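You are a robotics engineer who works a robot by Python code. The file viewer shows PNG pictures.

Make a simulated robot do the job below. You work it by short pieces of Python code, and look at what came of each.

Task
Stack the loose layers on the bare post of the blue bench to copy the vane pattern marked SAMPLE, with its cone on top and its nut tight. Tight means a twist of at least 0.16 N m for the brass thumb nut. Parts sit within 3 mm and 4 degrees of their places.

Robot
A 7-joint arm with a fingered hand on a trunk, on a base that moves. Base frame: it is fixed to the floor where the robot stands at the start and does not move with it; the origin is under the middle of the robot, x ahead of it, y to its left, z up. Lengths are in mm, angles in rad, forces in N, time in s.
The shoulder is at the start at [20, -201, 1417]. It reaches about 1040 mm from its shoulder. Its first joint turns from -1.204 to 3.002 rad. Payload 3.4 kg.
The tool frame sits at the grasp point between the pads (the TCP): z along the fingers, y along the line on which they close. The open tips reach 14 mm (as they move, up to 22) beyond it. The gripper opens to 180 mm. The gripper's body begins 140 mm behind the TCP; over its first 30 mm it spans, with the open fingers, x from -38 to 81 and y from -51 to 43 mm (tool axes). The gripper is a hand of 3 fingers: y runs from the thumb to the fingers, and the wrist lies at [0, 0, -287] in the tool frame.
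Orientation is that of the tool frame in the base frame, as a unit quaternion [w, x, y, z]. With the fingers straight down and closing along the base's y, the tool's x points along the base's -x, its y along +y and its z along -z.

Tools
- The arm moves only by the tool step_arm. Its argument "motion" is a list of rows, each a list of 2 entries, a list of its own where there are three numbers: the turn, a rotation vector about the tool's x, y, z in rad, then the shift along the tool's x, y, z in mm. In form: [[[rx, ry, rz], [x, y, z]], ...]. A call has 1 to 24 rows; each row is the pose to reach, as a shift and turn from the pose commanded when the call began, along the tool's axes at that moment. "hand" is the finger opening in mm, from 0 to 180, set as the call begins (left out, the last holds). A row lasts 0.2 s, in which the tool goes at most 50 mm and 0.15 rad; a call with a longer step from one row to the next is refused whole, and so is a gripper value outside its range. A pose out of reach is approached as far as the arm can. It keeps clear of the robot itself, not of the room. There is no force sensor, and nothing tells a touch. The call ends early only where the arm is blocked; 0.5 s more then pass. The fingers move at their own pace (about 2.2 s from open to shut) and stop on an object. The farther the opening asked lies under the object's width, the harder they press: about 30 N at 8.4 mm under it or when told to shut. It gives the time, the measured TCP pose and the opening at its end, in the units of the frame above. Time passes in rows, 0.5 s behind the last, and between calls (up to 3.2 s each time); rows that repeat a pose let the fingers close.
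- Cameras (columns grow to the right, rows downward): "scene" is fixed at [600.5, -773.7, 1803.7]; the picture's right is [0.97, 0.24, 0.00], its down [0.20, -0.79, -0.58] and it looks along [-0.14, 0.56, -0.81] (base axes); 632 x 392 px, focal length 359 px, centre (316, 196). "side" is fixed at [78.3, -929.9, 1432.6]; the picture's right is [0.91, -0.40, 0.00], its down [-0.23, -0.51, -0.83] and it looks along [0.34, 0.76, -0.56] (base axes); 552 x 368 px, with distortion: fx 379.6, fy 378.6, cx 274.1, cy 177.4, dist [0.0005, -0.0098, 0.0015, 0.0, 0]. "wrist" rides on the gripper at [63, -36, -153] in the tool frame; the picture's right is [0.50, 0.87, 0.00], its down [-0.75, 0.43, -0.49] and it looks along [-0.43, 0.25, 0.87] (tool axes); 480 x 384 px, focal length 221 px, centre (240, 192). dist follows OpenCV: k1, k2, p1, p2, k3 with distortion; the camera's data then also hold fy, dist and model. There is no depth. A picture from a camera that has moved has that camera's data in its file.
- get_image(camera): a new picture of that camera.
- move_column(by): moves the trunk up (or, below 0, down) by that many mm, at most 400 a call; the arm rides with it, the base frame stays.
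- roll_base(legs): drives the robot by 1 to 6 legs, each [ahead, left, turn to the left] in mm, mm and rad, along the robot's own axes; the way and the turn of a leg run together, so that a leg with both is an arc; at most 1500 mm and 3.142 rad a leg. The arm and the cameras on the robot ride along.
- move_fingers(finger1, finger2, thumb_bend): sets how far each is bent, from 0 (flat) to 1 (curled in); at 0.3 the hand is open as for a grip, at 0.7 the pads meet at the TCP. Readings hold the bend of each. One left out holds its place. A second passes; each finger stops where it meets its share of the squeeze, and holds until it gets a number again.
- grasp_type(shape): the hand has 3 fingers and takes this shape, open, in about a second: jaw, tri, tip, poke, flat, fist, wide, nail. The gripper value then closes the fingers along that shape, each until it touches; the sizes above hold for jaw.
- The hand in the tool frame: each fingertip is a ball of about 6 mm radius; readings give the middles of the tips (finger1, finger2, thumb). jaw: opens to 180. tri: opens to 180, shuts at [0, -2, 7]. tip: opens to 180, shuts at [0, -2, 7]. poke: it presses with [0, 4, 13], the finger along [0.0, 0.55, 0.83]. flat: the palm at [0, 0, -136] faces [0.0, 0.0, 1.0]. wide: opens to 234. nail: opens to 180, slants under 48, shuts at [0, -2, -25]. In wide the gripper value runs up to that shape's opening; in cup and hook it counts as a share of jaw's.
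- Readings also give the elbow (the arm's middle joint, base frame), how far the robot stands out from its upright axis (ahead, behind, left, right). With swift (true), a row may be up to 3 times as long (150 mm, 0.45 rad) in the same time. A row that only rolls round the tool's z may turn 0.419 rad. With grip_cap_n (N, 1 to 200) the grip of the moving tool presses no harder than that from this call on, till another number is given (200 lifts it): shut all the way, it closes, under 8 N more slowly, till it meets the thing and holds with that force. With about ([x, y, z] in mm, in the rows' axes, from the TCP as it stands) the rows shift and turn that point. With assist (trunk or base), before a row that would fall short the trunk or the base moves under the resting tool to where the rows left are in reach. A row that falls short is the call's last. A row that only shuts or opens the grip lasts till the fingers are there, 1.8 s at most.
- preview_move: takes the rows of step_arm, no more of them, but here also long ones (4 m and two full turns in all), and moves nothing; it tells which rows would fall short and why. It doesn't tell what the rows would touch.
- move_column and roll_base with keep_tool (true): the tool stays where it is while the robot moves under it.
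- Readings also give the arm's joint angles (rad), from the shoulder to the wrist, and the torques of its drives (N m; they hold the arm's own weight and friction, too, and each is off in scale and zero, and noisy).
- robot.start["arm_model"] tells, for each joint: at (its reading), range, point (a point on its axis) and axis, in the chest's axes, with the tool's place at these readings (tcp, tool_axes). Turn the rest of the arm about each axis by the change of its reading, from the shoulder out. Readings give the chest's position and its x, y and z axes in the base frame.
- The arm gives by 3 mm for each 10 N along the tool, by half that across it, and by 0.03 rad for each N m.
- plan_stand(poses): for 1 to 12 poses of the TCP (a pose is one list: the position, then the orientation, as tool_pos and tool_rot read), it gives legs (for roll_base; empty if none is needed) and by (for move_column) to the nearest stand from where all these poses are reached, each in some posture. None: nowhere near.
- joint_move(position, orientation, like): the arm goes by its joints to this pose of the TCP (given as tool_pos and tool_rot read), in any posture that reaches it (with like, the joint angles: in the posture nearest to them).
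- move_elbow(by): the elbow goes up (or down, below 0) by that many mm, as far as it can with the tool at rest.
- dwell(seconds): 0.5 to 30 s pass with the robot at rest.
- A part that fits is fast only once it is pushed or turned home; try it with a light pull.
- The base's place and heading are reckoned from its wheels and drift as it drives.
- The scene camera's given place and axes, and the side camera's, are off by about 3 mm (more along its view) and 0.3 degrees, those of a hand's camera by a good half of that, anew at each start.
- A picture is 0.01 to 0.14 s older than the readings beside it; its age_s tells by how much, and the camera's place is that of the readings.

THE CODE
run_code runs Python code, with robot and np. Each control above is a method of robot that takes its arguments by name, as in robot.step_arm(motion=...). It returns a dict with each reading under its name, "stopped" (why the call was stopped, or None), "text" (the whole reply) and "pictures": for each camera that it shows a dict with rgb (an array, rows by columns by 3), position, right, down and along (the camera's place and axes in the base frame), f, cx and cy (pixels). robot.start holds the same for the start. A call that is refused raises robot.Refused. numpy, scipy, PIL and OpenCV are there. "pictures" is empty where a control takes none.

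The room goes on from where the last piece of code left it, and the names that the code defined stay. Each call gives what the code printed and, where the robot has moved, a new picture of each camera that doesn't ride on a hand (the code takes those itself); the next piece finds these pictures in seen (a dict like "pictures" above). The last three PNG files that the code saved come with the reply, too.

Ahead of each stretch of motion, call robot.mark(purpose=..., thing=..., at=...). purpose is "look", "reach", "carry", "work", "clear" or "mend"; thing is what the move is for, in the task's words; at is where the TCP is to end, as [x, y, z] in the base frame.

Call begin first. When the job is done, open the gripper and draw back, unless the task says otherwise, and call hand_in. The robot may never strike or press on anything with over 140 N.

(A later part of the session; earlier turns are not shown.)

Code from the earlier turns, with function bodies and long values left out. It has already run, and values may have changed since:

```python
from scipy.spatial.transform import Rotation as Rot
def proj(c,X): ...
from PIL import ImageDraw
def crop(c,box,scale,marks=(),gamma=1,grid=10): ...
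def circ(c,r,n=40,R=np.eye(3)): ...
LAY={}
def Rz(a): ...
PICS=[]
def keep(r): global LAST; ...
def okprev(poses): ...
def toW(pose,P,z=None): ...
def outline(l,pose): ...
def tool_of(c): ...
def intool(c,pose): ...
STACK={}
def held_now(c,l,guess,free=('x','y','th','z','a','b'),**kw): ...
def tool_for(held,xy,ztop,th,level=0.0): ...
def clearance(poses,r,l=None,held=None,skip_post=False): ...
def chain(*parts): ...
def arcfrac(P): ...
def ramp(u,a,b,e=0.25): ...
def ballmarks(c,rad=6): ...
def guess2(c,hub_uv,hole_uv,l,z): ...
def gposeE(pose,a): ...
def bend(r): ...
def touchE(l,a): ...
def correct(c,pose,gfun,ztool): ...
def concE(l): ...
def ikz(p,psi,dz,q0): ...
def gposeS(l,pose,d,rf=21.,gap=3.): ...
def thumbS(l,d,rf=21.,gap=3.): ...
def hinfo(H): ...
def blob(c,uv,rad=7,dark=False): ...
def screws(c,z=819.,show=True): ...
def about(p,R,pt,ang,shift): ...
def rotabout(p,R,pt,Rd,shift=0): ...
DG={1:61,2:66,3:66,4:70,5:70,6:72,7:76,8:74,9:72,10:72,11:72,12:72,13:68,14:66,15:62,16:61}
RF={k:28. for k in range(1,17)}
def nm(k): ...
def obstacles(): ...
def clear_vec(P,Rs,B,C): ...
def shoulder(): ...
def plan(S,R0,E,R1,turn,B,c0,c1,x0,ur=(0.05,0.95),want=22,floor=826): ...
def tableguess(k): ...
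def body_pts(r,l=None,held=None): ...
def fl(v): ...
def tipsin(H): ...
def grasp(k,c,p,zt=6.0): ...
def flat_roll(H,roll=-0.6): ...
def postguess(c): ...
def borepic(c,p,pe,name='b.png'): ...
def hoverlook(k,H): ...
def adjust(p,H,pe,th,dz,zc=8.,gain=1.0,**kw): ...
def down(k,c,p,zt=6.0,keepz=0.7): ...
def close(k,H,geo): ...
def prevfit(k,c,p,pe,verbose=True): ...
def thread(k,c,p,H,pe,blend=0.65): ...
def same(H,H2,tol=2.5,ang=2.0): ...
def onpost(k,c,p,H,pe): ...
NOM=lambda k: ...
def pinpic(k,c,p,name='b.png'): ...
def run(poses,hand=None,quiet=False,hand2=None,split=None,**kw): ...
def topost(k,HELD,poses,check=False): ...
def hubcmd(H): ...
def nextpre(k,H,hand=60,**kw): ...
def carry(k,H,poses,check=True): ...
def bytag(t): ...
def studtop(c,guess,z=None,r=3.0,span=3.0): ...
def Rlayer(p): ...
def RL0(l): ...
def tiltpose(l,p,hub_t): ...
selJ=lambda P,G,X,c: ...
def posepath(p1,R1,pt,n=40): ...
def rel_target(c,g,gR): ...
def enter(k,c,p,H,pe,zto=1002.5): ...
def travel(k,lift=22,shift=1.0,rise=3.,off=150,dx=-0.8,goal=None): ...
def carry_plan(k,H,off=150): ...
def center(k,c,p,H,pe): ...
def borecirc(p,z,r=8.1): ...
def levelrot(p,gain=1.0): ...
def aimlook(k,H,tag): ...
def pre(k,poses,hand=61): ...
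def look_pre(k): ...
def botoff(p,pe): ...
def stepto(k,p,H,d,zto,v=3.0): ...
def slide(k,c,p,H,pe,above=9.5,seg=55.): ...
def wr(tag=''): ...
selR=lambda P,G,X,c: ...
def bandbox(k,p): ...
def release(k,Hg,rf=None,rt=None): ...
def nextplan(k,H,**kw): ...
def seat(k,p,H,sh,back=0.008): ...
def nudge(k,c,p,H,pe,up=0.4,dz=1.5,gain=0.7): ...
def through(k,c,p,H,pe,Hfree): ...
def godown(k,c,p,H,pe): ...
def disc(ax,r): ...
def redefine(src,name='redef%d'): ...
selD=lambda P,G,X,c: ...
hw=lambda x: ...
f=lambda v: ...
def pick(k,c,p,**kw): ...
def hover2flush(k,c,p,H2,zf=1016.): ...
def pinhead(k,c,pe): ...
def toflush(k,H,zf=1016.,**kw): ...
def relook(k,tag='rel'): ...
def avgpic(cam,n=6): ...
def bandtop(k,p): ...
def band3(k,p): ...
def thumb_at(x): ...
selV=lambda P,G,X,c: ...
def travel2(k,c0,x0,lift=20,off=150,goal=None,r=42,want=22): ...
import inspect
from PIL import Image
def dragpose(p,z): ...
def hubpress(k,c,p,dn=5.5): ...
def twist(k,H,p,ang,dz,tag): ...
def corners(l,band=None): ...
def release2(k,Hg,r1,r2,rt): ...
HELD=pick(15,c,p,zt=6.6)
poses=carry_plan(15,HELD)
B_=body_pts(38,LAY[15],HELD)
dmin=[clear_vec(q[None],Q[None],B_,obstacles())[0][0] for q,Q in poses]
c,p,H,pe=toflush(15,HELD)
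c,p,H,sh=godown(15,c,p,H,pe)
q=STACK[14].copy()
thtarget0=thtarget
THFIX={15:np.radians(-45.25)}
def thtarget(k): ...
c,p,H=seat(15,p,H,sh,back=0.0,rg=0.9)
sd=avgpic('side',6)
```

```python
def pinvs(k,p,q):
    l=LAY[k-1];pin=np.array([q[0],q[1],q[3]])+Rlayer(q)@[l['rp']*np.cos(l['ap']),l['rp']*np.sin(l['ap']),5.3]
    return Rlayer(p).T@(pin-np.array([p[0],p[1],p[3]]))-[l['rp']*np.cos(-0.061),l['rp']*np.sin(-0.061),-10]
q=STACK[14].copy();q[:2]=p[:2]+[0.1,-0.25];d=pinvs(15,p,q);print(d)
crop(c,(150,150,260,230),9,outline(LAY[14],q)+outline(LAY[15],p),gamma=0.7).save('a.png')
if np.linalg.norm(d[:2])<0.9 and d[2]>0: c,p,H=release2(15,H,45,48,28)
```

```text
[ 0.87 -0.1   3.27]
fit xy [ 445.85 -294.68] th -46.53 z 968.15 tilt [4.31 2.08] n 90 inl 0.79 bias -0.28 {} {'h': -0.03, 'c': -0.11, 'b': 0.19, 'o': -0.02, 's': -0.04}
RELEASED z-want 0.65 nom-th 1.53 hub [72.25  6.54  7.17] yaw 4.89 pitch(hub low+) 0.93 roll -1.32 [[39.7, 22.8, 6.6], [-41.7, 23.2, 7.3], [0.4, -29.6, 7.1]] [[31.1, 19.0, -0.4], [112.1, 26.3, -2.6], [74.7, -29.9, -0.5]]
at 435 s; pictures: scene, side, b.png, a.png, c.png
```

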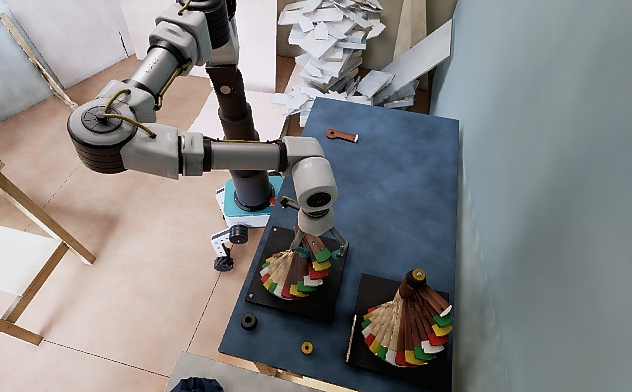

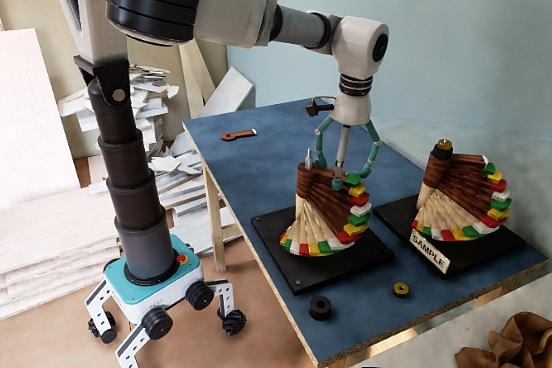

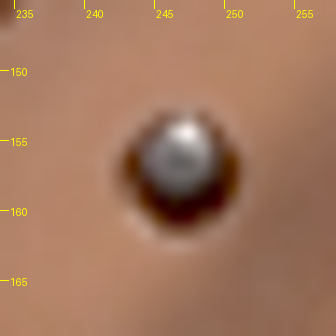

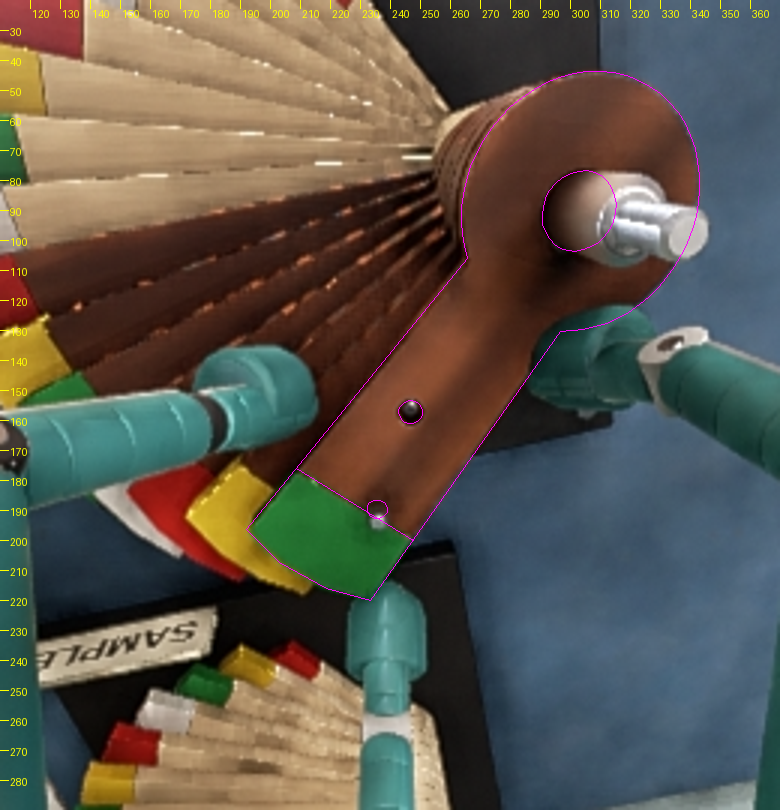

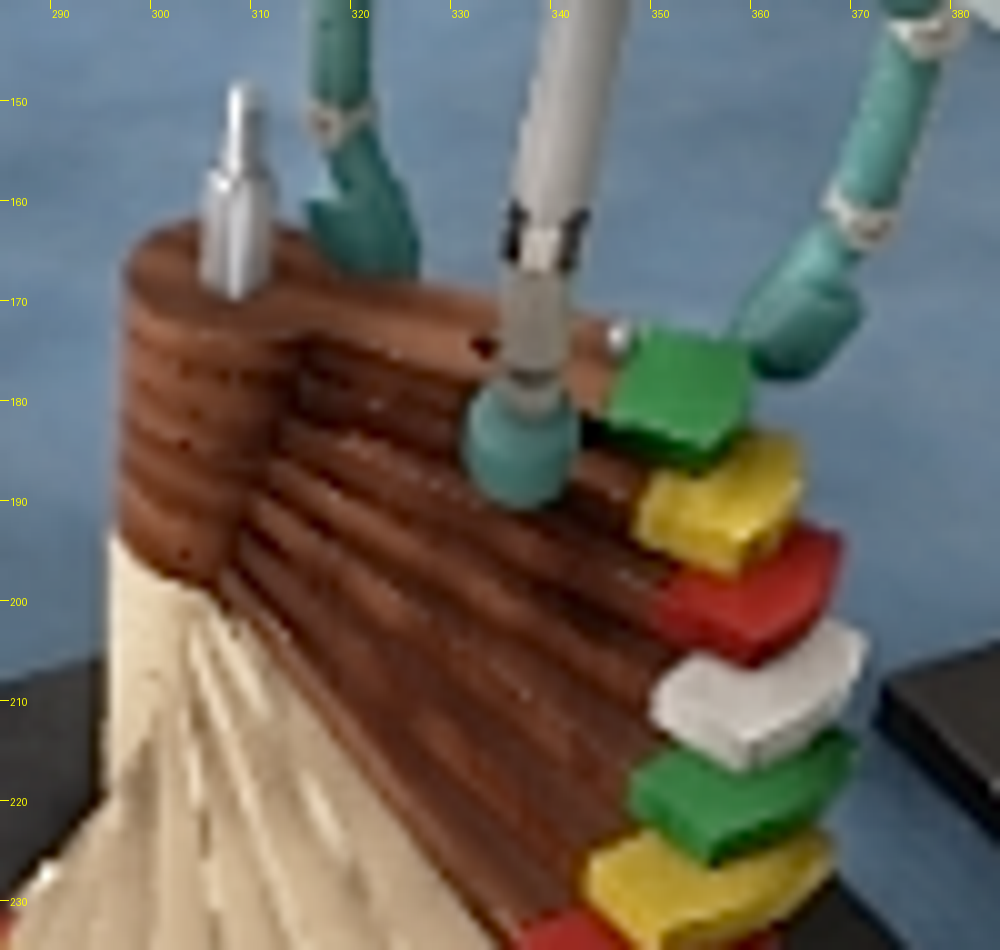

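```python
DG[16]=65;RF[16]=30.
poses=travel(16,shift=4.0,rise=1.5,dx=-3.0);print(len(poses),okprev(poses))
dmin=[clear_vec(q[None],Q[None],body_pts(45),obstacles())[0][0] for q,Q in poses];print(np.round(dmin,1));print(np.round([q for q,Q in poses]).tolist())
assert min(dmin[3:])>15
c,p,ok=pre(16,poses,hand=48)
sd=avgpic('side',6);crop(sd,(285,135,385,230),10,[],gamma=0.7).save('c.png')
```

```text
len 632 pen 0.0 minclear 19.8 zmax 1015
turn 42.749864558242415
18 True
[-15.7  -7.1  15.   20.2  21.7  28.6  58.9  91.  125.3 159.9 179.1 204.  232.7 265.2 299.2 330.8 349.2 350.8]
[[498.0, -349.0, 973.0], [499.0, -349.0, 981.0], [502.0, -345.0, 1004.0], [510.0, -309.0, 1014.0], [515.0, -265.0, 1013.0], [518.0, -220.0, 1006.0], [519.0, -176.0, 998.0], [518.0, -132.0, 988.0], [517.0, -89.0, 976.0], [514.0, -46.0, 964.0], [510.0, -3.0, 952.0], [506.0, 40.0, 939.0], [501.0, 82.0, 925.0], [495.0, 125.0, 911.0], [490.0, 166.0, 895.0], [484.0, 205.0, 877.0], [481.0, 228.0, 858.0], [480.0, 233.0, 845.0]]
  elbow [317.5, -393.4, 1355.2] tcp [517.2, -89.8, 975.3]
  elbow [513.3, -107.7, 1258.3] tcp [479.0, 232.3, 841.9]
q [1.267, 0.557, -1.936, 2.054, 1.068, -1.26, 0.365] [[25.3, 14.9, 7.4], [-26.5, 15.0, 7.0], [0.0, -30.9, 6.4]]
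fit xy [414.21 226.01] th -2.92 z 809.99 tilt [0. 0.] n 145 inl 0.97 bias -0.35 {'w0': 12.065, 'k': 0.077, 'L': 102.813, 'rh': 87.169, 'ah': -3.597} {'h': -0.17, 'c': -0.0, 'b': 0.06, 's': -0.01, 'o': 0.0, 'S': 0.01}
pre ok True hub [64.94 -5.49 33.92] yaw 4.29 pitch(hub low+) -0.05 roll -0.17 [-1.35  0.57 -1.07] pin below 87.0
at 440 s; pictures: scene, side, a.png, c.png
```

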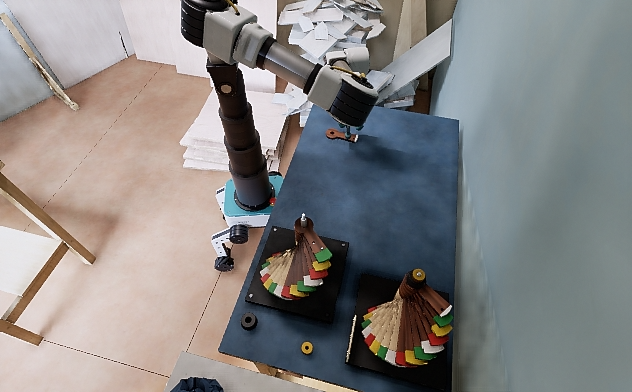

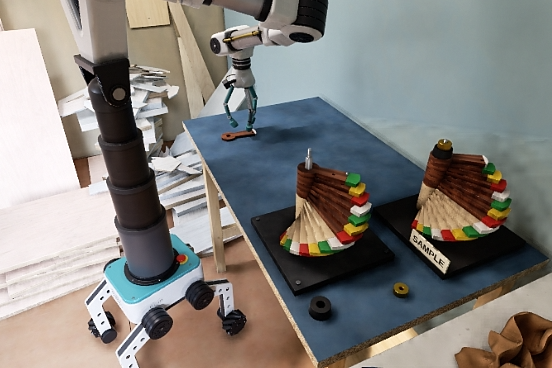

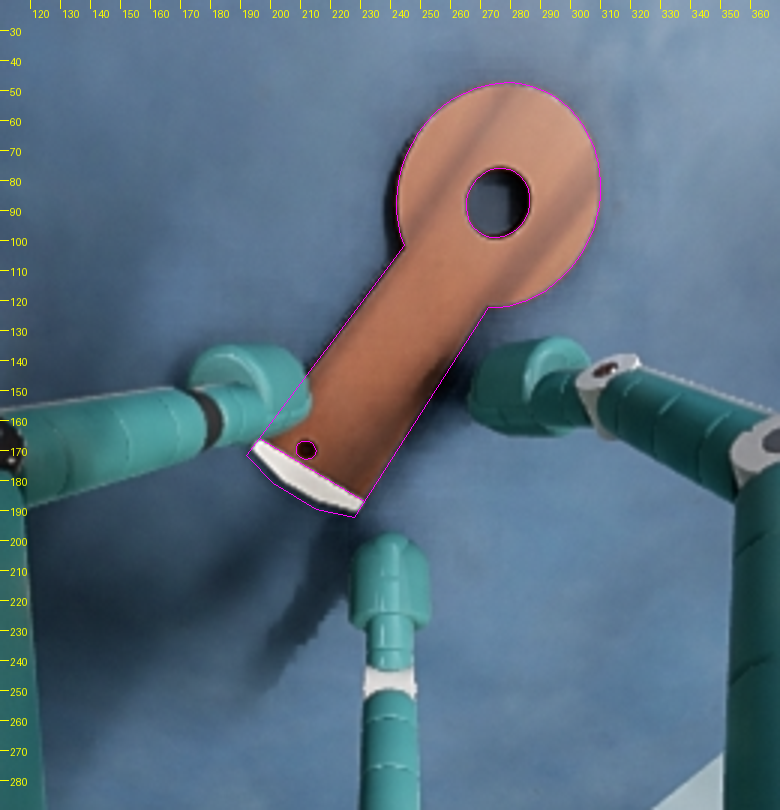

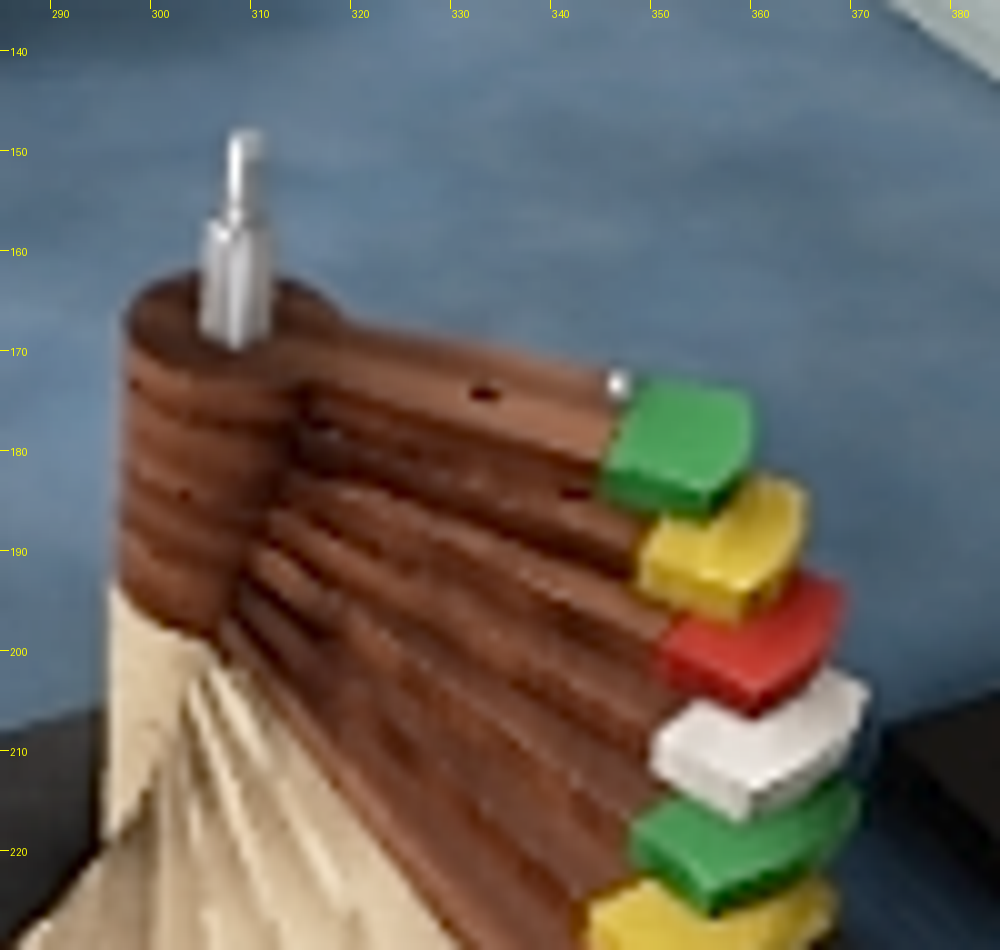

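```python
DG[16]=64
LAY[16]['L']=101.3;LAY[16]['band']=9.5
keep(robot.move_fingers(thumb_bend=bend(36.5)));print(LAST['fingertips'])
HELD=pick(16,c,p,zt=6.6)
```

```text
[[25.3, 14.9, 7.4], [-26.5, 15.0, 7.0], [0.0, -37.7, 7.2]]
free 6.641612880880572
fit xy [414.01 225.61] th -3.04 z 809.05 tilt [0. 0.] n 149 inl 0.97 bias -0.35 {} {'h': -0.19, 'c': -0.09, 'b': 0.19, 's': -0.09, 'o': 0.05, 'S': -0.06}
low hub [64.68 -7.56  6.2 ] yaw 4.28 pitch(hub low+) -0.11 roll -0.28 [[37.6, 25.3, -1.2], [89.2, 29.3, -0.8], [66.8, -25.2, -0.7]] err [-1.35  0.57 -1.07] -> [-0.46  0.9  -2.02]
t 443.6 pos [479.8 235.4 814.4] err [ 0.84  1.71 -2.93] psi -178.63 roterr(deg) [-0.35  0.11 -0.05] w 34.5
   tips [[26.4, 20.1, 8.2], [-27.2, 20.2, 8.1], [-0.2, -21.8, 7.9]] q [1.222, 0.534, -1.95, 1.995, 1.033, -1.23, 0.354] tq [18.54, 1.62, 8.35, 3.16, -0.84, 0.23, -0.05]
fit xy [414.59 235.51] th -2.36 z 808.70 tilt [ 0.81 -0.34] n 130 inl 0.94 bias -0.39 {} {'h': -0.3, 'c': 0.0, 'b': 0.09, 's': -0.05, 'o': 0.02, 'S': -0.06}
grip hub [64.07  2.42  6.77] yaw 3.61 pitch(hub low+) 0.20 roll -1.15 [[36.5, 20.0, -2.0], [90.0, 23.5, -2.1], [65.7, -20.1, -1.0]]
fit xy [414.44 237.52] th -2.54 z 827.28 tilt [-0.5  -0.78] n 93 inl 0.96 bias -0.37 {} {'h': -0.23, 'c': -0.05, 'b': 0.02, 'o': -0.03, 's': 0.08}
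lift hub [64.08  4.25  7.17] yaw 3.86 pitch(hub low+) 0.69 roll 0.29 [[37.4, 19.8, -2.2], [90.3, 22.6, -1.9], [66.1, -21.2, -2.1]] elbow [511.2, -104.7, 1251.1]
at 445 s; pictures: scene, side, a.png
```

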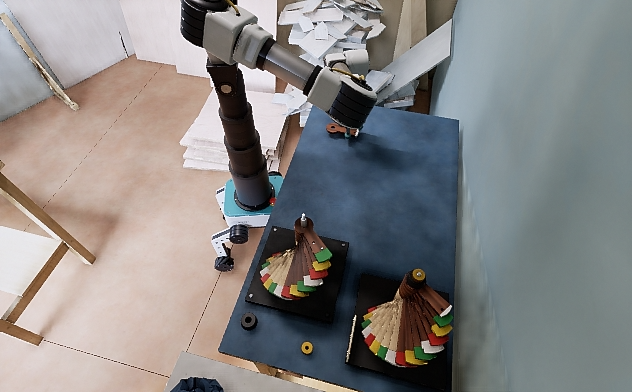

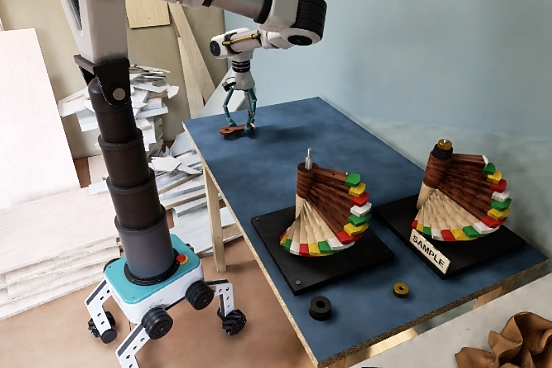

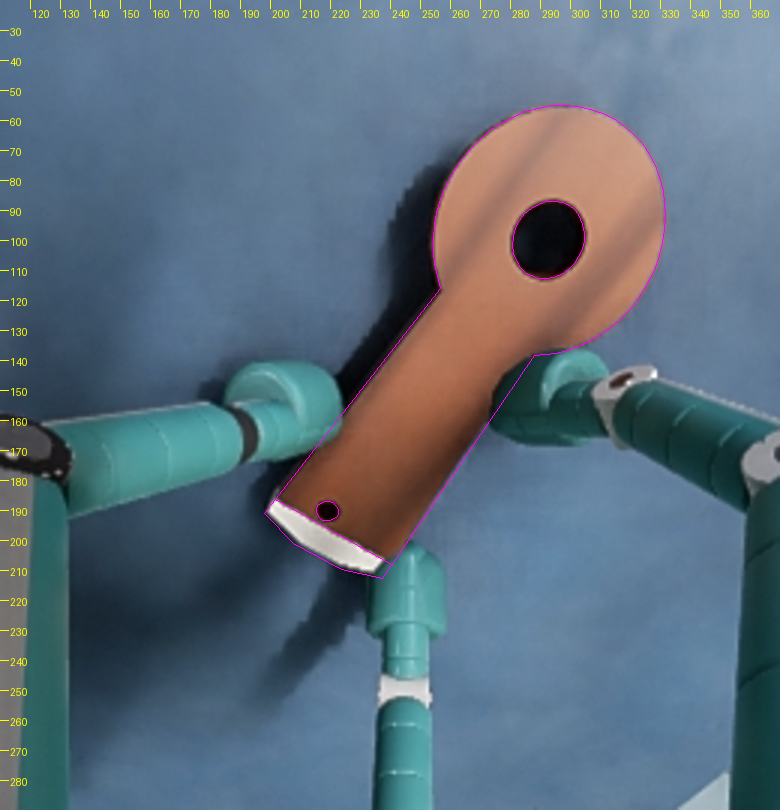

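```python
THFIX[16]=np.radians(-39.6)
poses=carry_plan(16,HELD);B_=body_pts(38,LAY[16],HELD)
dmin=[clear_vec(q[None],Q[None],B_,obstacles())[0][0] for q,Q in poses];print(np.round(dmin,1));assert min(dmin[1:-1])>14
c,p,H,pe=toflush(16,HELD)
ch=bytag('hover16');q=STACK[15].copy();q[:2]=pe+(tool_of(ch)[0]-tool_of(c)[0])[:2]*0
crop(ch,(160,50,310,200),6,outline(LAY[15],q),gamma=0.7).save('b.png')
```

```text
turn -37.165088569682375
len 629 pen 0.1 minclear 19.2 zmax 1056
[352.2 338.2 313.1 280.4 247.8 218.8 194.9 175.1 153.6 121.8  91.9  61.6  36.8  29.8  17.2  15.7   8. ]
turn -37.165088569682375
len 629 pen 0.1 minclear 19.2 zmax 1056
17
elbow [141.0, -429.6, 1361.0] q [1.604, 2.012, -1.696, 2.229, 1.501, -1.504, -0.398]
hover hub [63.62  4.15  6.83] yaw 3.76 pitch(hub low+) 0.50 roll -0.57 tilt [0.67 0.01] err [-0.13  1.56 -1.49] hub->stud [-0.42 -0.8 ] z 1038.8
adjust [-0.23  0.52] -0.19 -22.8
flush hub [63.67  4.14  6.99] yaw 3.81 pitch(hub low+) 0.77 roll -1.37 z 1016.2 tilt [ 1.42 -0.46] r 2.66 bot->stud [0.62 0.31] e [-1.01  0.13] hubcmd [ 444.44 -295.91]
at 451 s; pictures: scene, side, c.png, a.png, b.png
```

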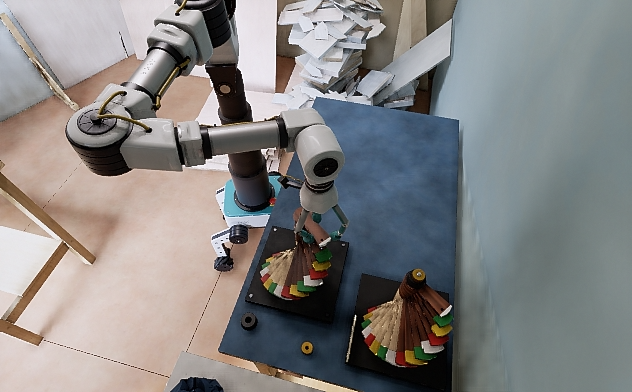

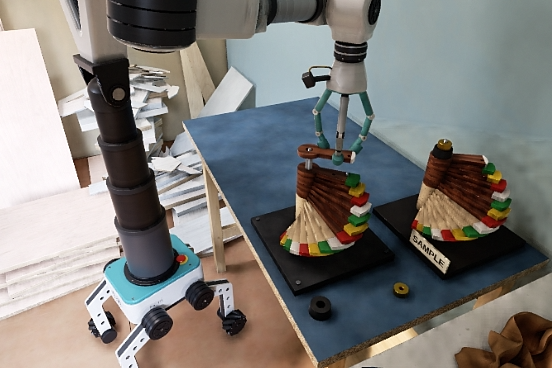

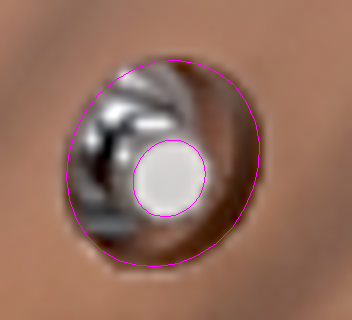

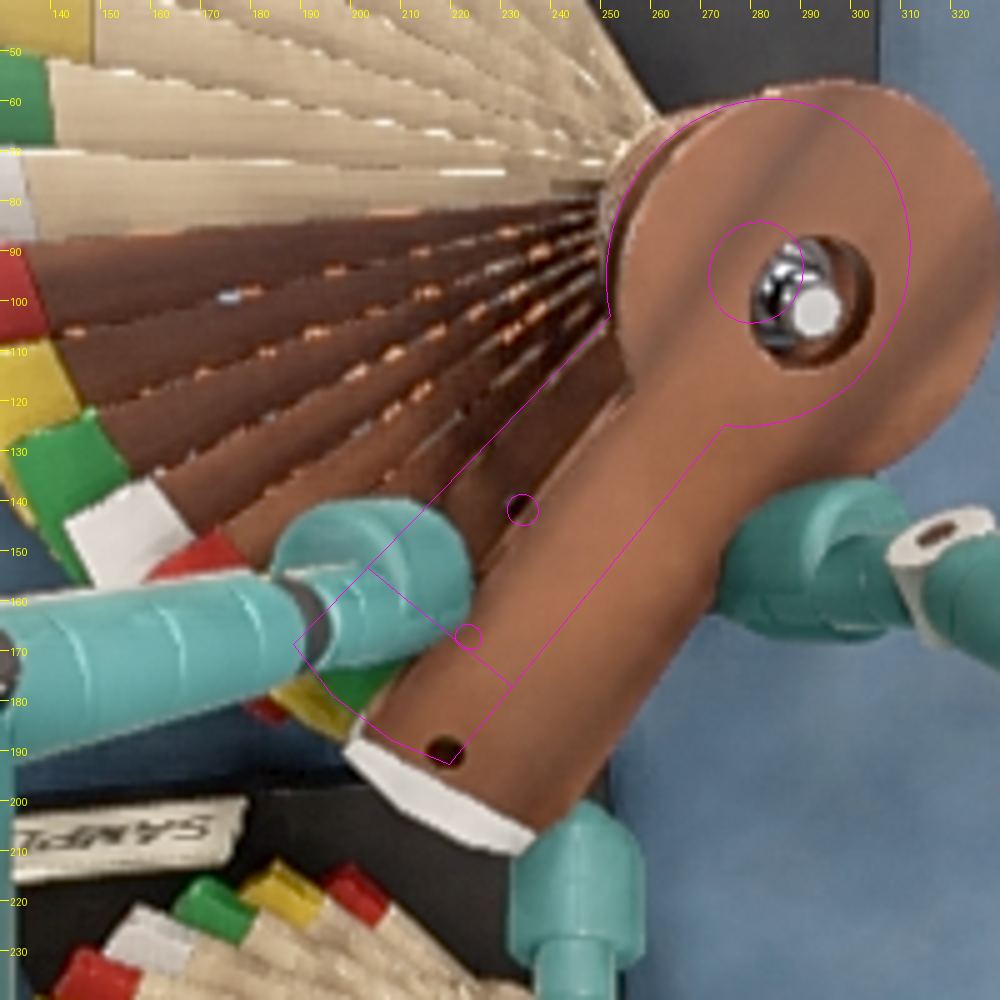

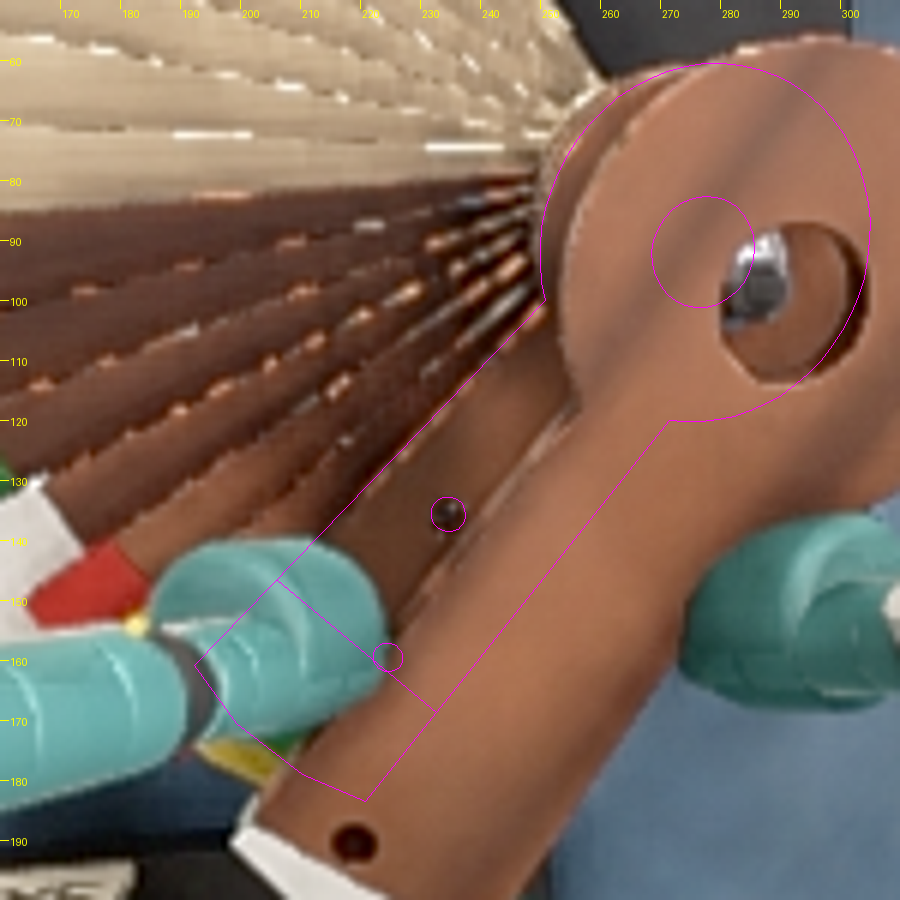

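```python
THFIX[16]=np.radians(-39.8)
c,p,H,sh=godown(16,c,p,H,pe)
q=STACK[15].copy();q[:2]=p[:2]+[-0.2,-0.3]
crop(c,(160,120,280,220),9,outline(LAY[16],p)+outline(LAY[15],q),gamma=0.75).save('a.png');pinpic(16,c,p);print(pinvs(16,p,q))
```

```text
cent hub [63.69  4.19  7.02] yaw 3.86 pitch(hub low+) 0.79 roll -1.11 z 1008.5 tilt [ 1.14 -0.32] r 2.78 bot->stud [-0.55  0.2 ] e [-0.36 -0.19] hubcmd [ 444.87 -295.65]
probe hub [63.63  3.23  6.07] yaw 2.99 pitch(hub low+) -0.05 roll -0.95 z 1002.4 tilt [0.93 0.56] r 3.20 bot->stud [-0.41 -0.34] e [0.27 0.76] hubcmd [ 444.06 -296.36]
slide z 985.3 hub [63.04  6.79  9.17] yaw 4.97 pitch(hub low+) 0.95 roll 10.54 D [-0.59  3.56  3.09] tilt [-10.61  -0.46] hubcmd [ 446.39 -293.97] dth 1.49
Traceback (most recent call last):
  File "code182", line 2, in <module>
    c,p,H,sh=godown(16,c,p,H,pe)
             ~~~~~~^^^^^^^^^^^^^
  File "code108", line 20, in godown
    return slide(k,c,p,H2,pe)
RuntimeError: rubs
at 454 s; pictures: scene, side, c.png, a.png
```

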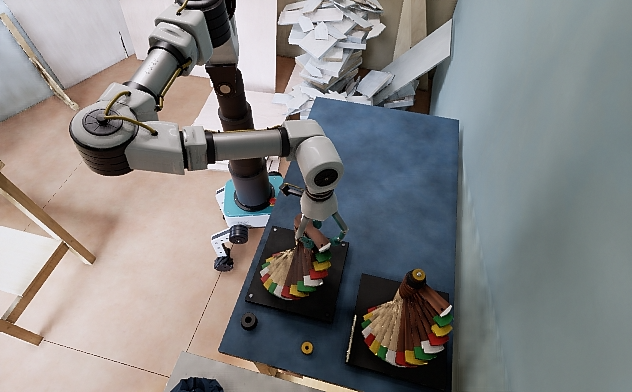

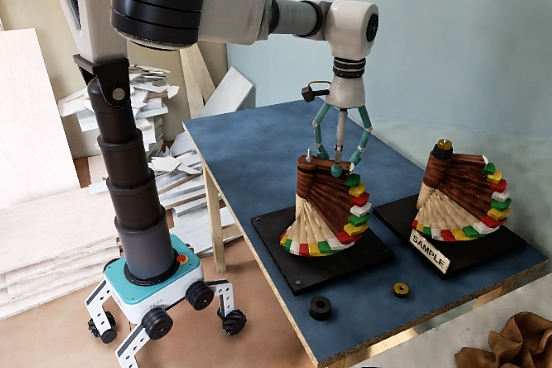

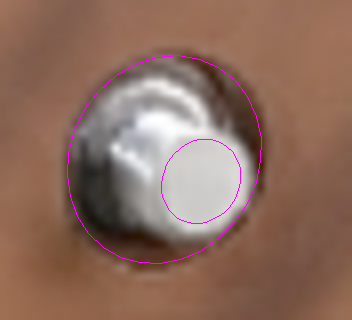

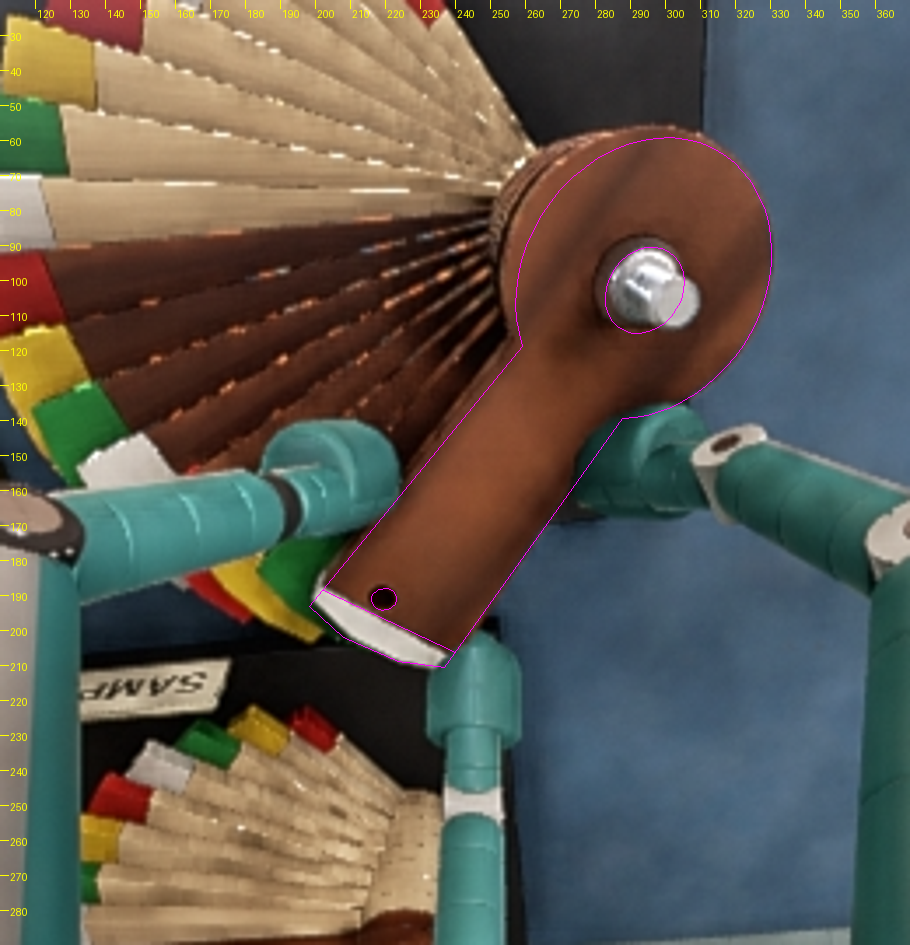

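```python
c=bytag('slide16_0');Hc=(np.array([63.69,4.19,7.02]),H[1])
p0,H0_,_=held_now(c,LAY[16],Hc,free=('z',),rads=(1.5,),verbose=False)
t,R=tool_of(c);h=t+R@Hc[0];Rl=R@Hc[1];th=np.arctan2(Rl[1,0],Rl[0,0]);rv=Rot.from_matrix(Rz(-th)@Rl).as_rotvec();p0=np.array([h[0],h[1],th,h[2],rv[0],rv[1]])
crop(c,(170,40,350,220),5.5,outline(LAY[16],p0),gamma=0.75).save('a.png')
sd=avgpic('side',6);crop(sd,(285,135,385,230),10,[],gamma=0.7).save('c.png')
```

```text
at 454 s; pictures: a.png, c.png
```

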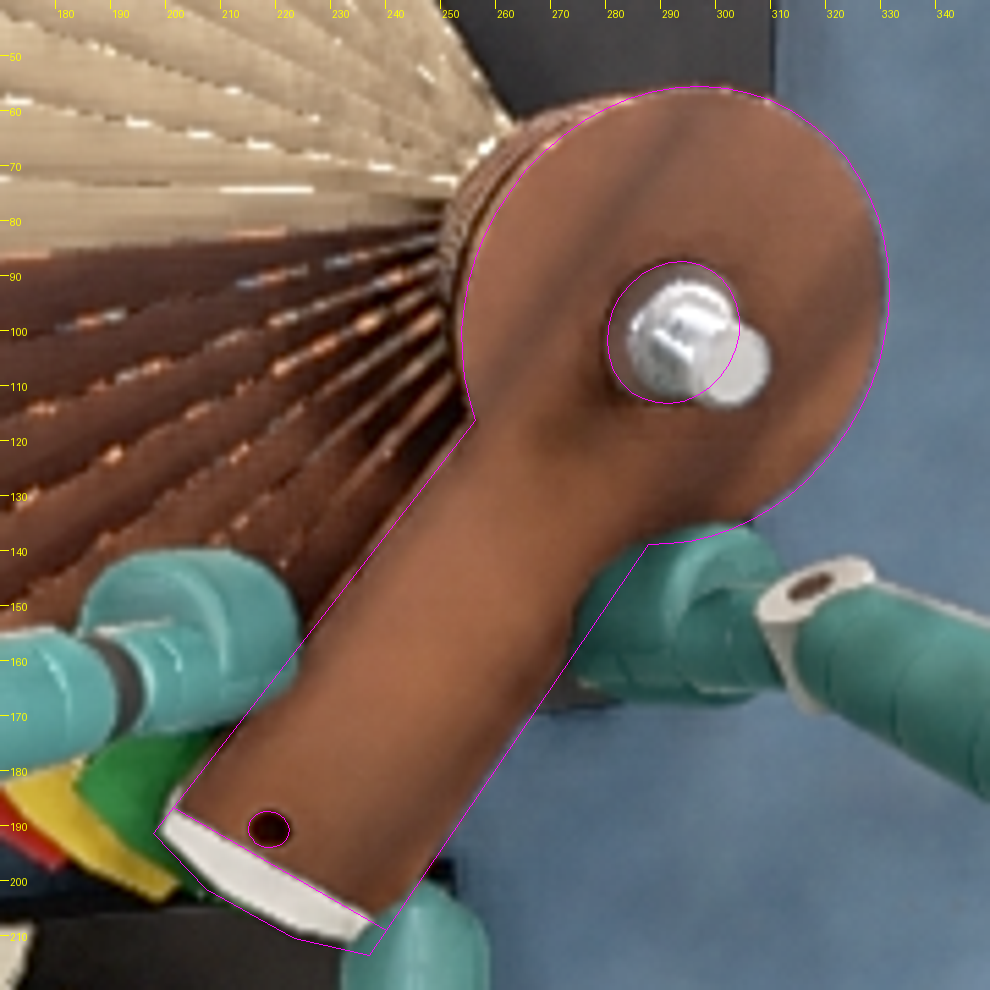

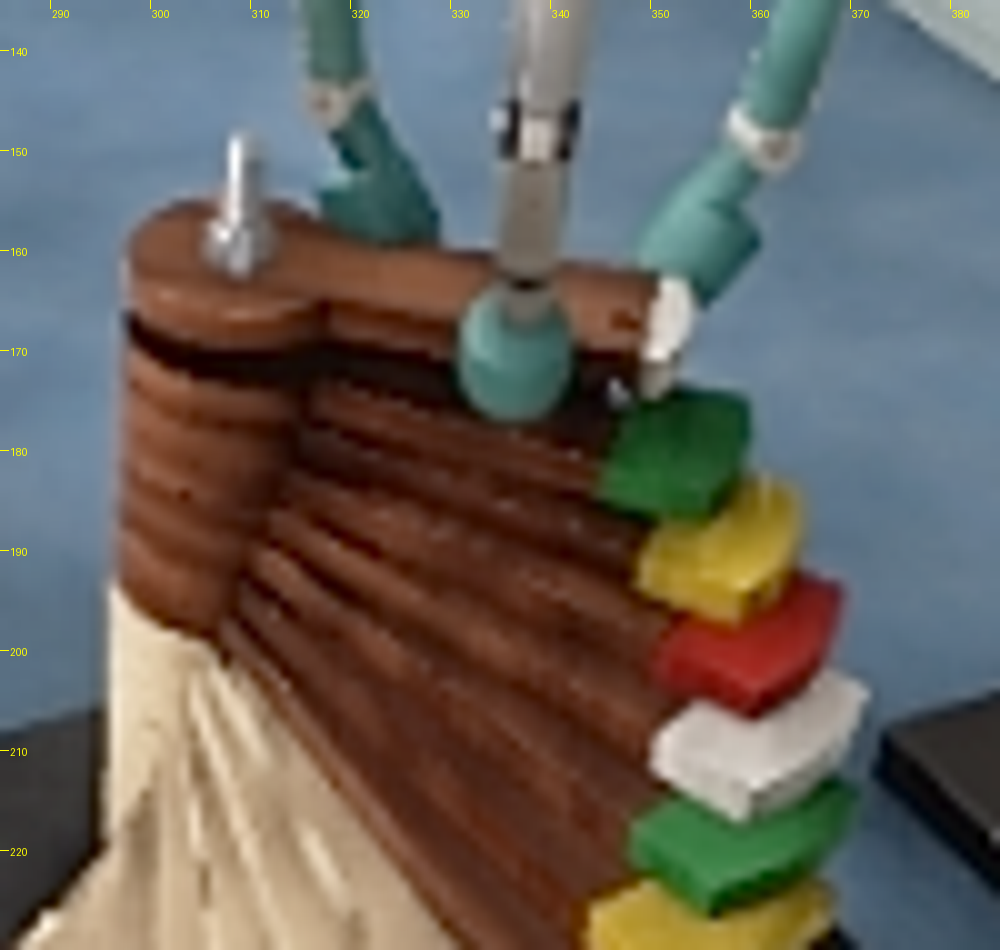

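```python
noS=lambda P,G,X,c:(G!='S')&(G!='b')&~((G=='o')&(P[:,1]<-20))
p,H,_=held_now(c,LAY[16],Hc,sel=noS,rads=(2,1.5,1.2));print(hinfo(H),'hubcmd',hubcmd(H))
l=LAY[15];xt=l['L']-4;pts=np.array([[xt,-(l['w0']+l['k']*xt)]])
q=STACK[15].copy();q[:2]=p[:2]+[-0.2,-0.3];print(proj(c,toW(q,pts)),pinvs(16,p,q))
cw=avgpic('wrist',6);cw['position']=c['position']
crop(cw,(165,160,245,220),12,outline(LAY[16],p)+outline(LAY[15],q),gamma=0.6).save('a.png')
crop(cw,(165,160,245,220),12,[],gamma=0.6).save('b.png')
```

```text
fit xy [ 445.44 -294.2 ] th -39.64 z 987.70 tilt [0.35 0.38] n 69 inl 1.00 bias -0.16 {} {'o': -0.03, 'h': -0.04, 'c': -0.18, 's': 0.08}
hub [63.47  3.72  6.73] yaw 3.35 pitch(hub low+) 0.11 roll -0.34 hubcmd [ 444.24 -296.21  988.59]
[[181.87 181.12]] [ 0.26 -0.61 -6.4 ]
at 454 s; pictures: a.png, b.png
```

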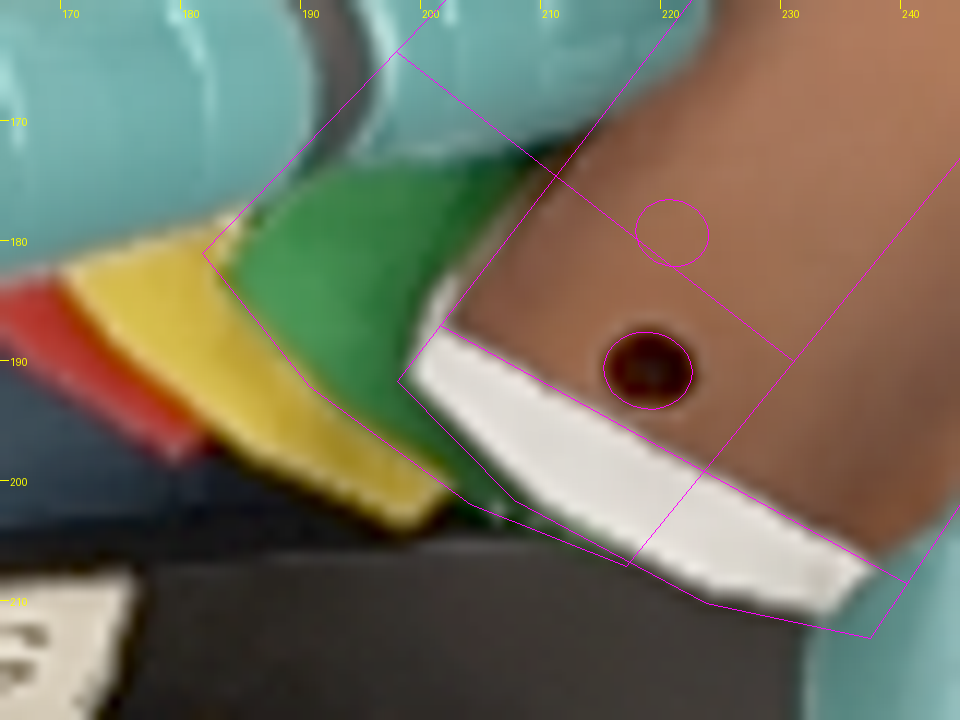

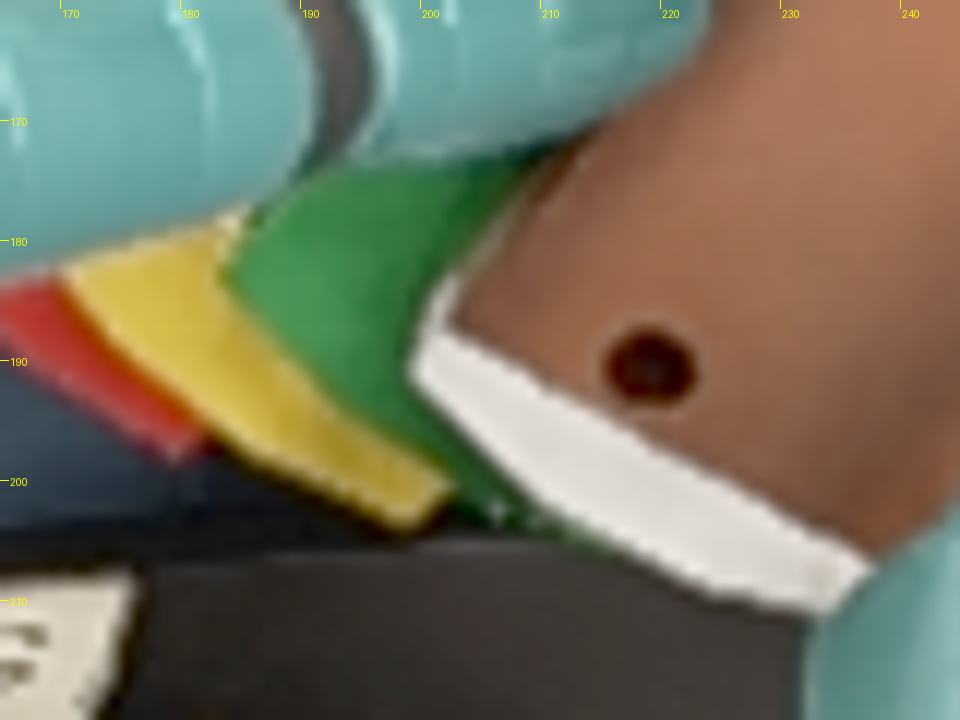

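```python
THFIX[16]=np.radians(-39.7);STACK[15][2]=np.radians(-46.1);STACK[15][5]=np.radians(2.6)
src=inspect.getsource(seat).replace("sel=noS,verbose=False","sel=noS,rads=(3,2,1.5,1.2),verbose=False");redefine(src)
c,p,H=seat(16,p,H,np.array([0.1,0.2]),back=0.0,rg=0.75)
q=STACK[15].copy();q[:2]=p[:2]+[0.1,-0.1];print(pinvs(16,p,q))
sd=avgpic('side',6);crop(sd,(285,135,385,230),10,[],gamma=0.7).save('c.png')
```

```text
seat dz 10.0 extra 0.2 th -39.64 -> -39.70 -> -39.70 pitch 0.38 -> 2.21
roll 0.35 -> 3.24
seat hub [63.15  3.82  5.59] yaw 2.77 pitch(hub low+) -0.47 roll 0.67 D [-0.32  0.1  -1.14] tilt [2.52 2.71] z-want 1.59 nom-th 1.32 [[25.4, 21.5, 9.0], [-26.9, 21.8, 8.7], [0.0, -19.8, 9.0]]
[ 0.62 -0.27  5.18]
at 455 s; pictures: scene, side, b.png, a.png, c.png
```

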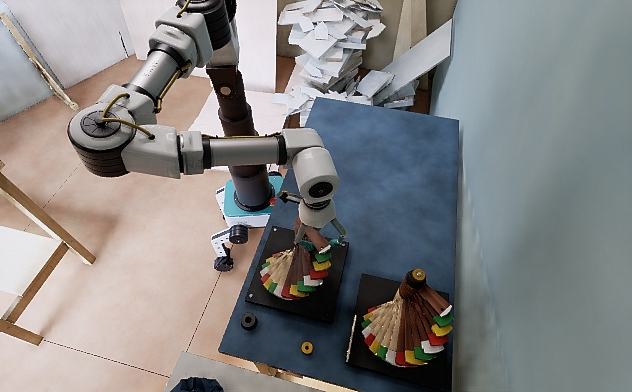

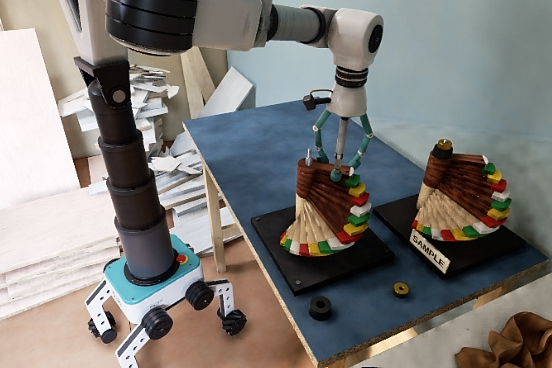

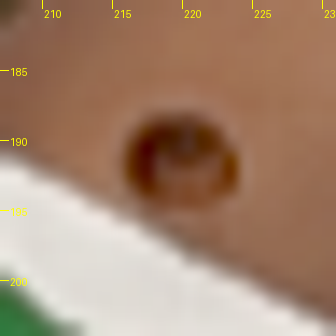

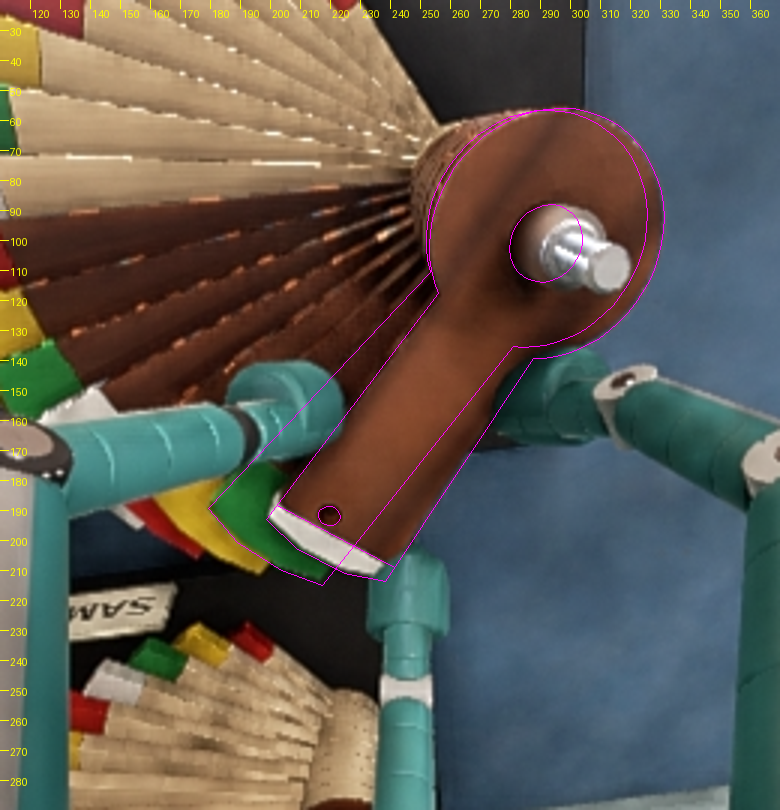

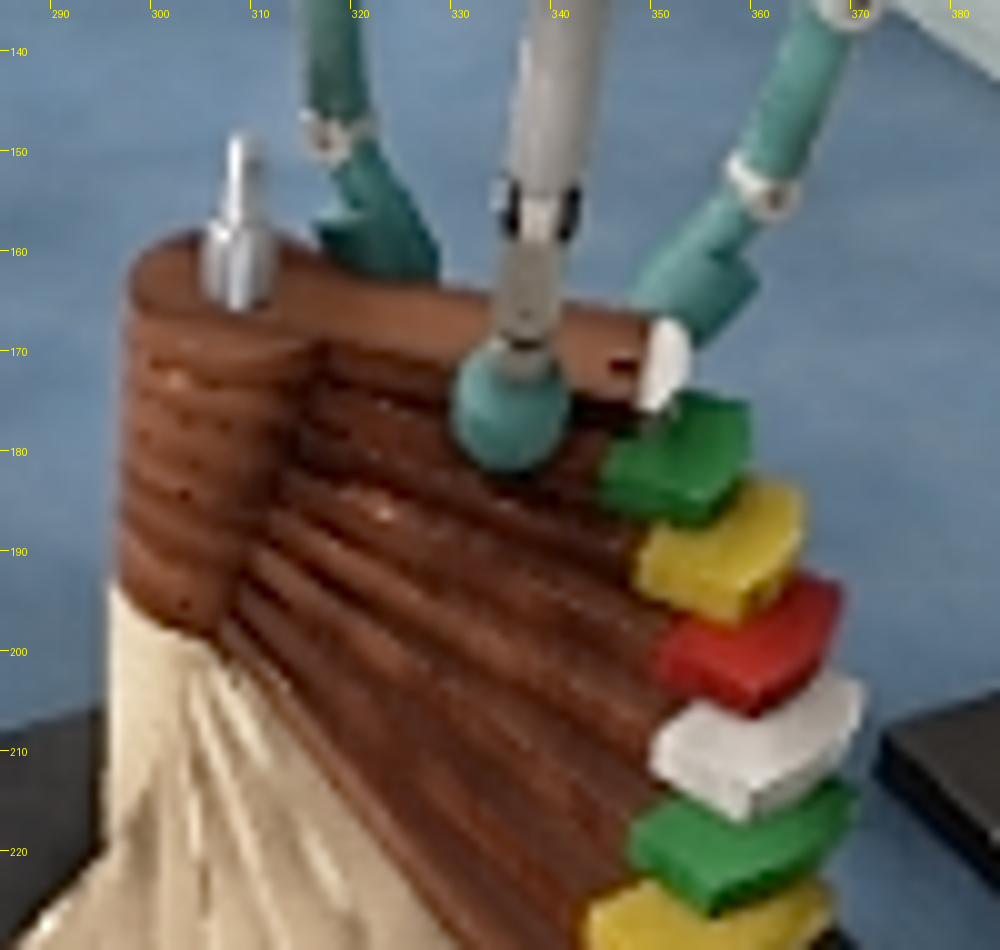

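```python
P16=p.copy();H16=H
def vis(c,X,m=25):
    u=proj(c,X);d=(np.array(X)-c['position'])@c['along']
    if d<50 or not(m<u[0]<480-m and m<u[1]<384-m): return None
    fm=c.get('fm');return u,d
cone0=np.array([351,-534,819.]);nut0=np.array([522,-564,813.])
for nm_,X in (('cone',cone0),('nut',nut0)):
    L=[(round(v[1]),x['tag'],v[0].round().tolist()) for x in PICS for v in [vis(x,X)] if v is not None]
    L.sort();print(nm_,len(L),L[:12],L[-5:])
```

```text
cone 149 [(234, 'seat14b', [25.0, 65.0]), (239, 'rel15', [35.0, 36.0]), (239, 'seat14', [31.0, 65.0]), (240, 'seat15', [38.0, 37.0]), (253, 'rel13', [46.0, 99.0]), (254, 'seat13', [47.0, 100.0]), (254, 'slide15_0', [55.0, 32.0]), (260, 'slide14_1', [55.0, 65.0]), (262, 'relc12', [59.0, 124.0]), (263, 'rel12', [62.0, 127.0]), (263, 'rel12b', [62.0, 127.0]), (263, 'seat12b', [61.0, 125.0])] [(452, 'hover4', [211.0, 204.0]), (461, 'hover3', [224.0, 212.0]), (463, 'hover2', [240.0, 213.0]), (466, 'hover1', [246.0, 216.0]), (513, 'start', [243.0, 117.0])]
nut 156 [(272, 'rel1', [396.0, 293.0]), (272, 'seat1', [396.0, 294.0]), (280, 'abovepin1', [392.0, 286.0]), (284, 'rel2', [375.0, 292.0]), (287, 'seat2', [375.0, 293.0]), (295, 'abv2', [369.0, 286.0]), (304, 'rel3', [342.0, 297.0]), (305, 'seat3', [341.0, 297.0]), (313, 'abv3', [338.0, 291.0]), (317, 'rel4', [314.0, 294.0]), (320, 'seat4', [314.0, 293.0]), (325, 'abv4', [314.0, 288.0])] [(475, 'hover8', [228.0, 216.0]), (476, 'hover5', [275.0, 220.0]), (478, 'hover7', [244.0, 217.0]), (479, 'hover6', [259.0, 219.0]), (583, 'start', [200.0, 169.0])]
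at 455 s; pictures: none, as the robot has not moved
```

```python
def sheet(tags,X,marks,half=22,scale=7,gamma=0.55,ncol=3):
    ims=[]
    for t in tags:
        cc=bytag(t) if isinstance(t,str) else t
        u=proj(cc,X).round().astype(int);im=crop(cc,(u[0]-half,u[1]-half,u[0]+half,u[1]+half),scale,marks,gamma=gamma,grid=0)
        ImageDraw.Draw(im).text((4,4),str(cc.get('tag')),fill=(255,255,0));ims.append(im)
    w=ims[0].width;im=Image.new('RGB',(w*ncol,w*int(np.ceil(len(ims)/ncol))))
    for i,x in enumerate(ims): im.paste(x,((i%ncol)*w,(i//ncol)*w))
    return im
CT=['seat4','seat6','seat8','seat10','seat13','hover13','hover8','hover10','flush14']
sheet(CT,cone0-[0,0,8],[circ(cone0,18),circ(cone0,8)],half=26,scale=6.4).save('a.png')
NT=['seat1','seat3','seat5','seat7','seat9','seat11','clear13','hover7','rel14']
sheet(NT,nut0-[0,0,5],[circ(nut0,15.5),circ(nut0,4)],half=20,scale=8.3).save('b.png')
```

```text
at 455 s; pictures: a.png, b.png
```

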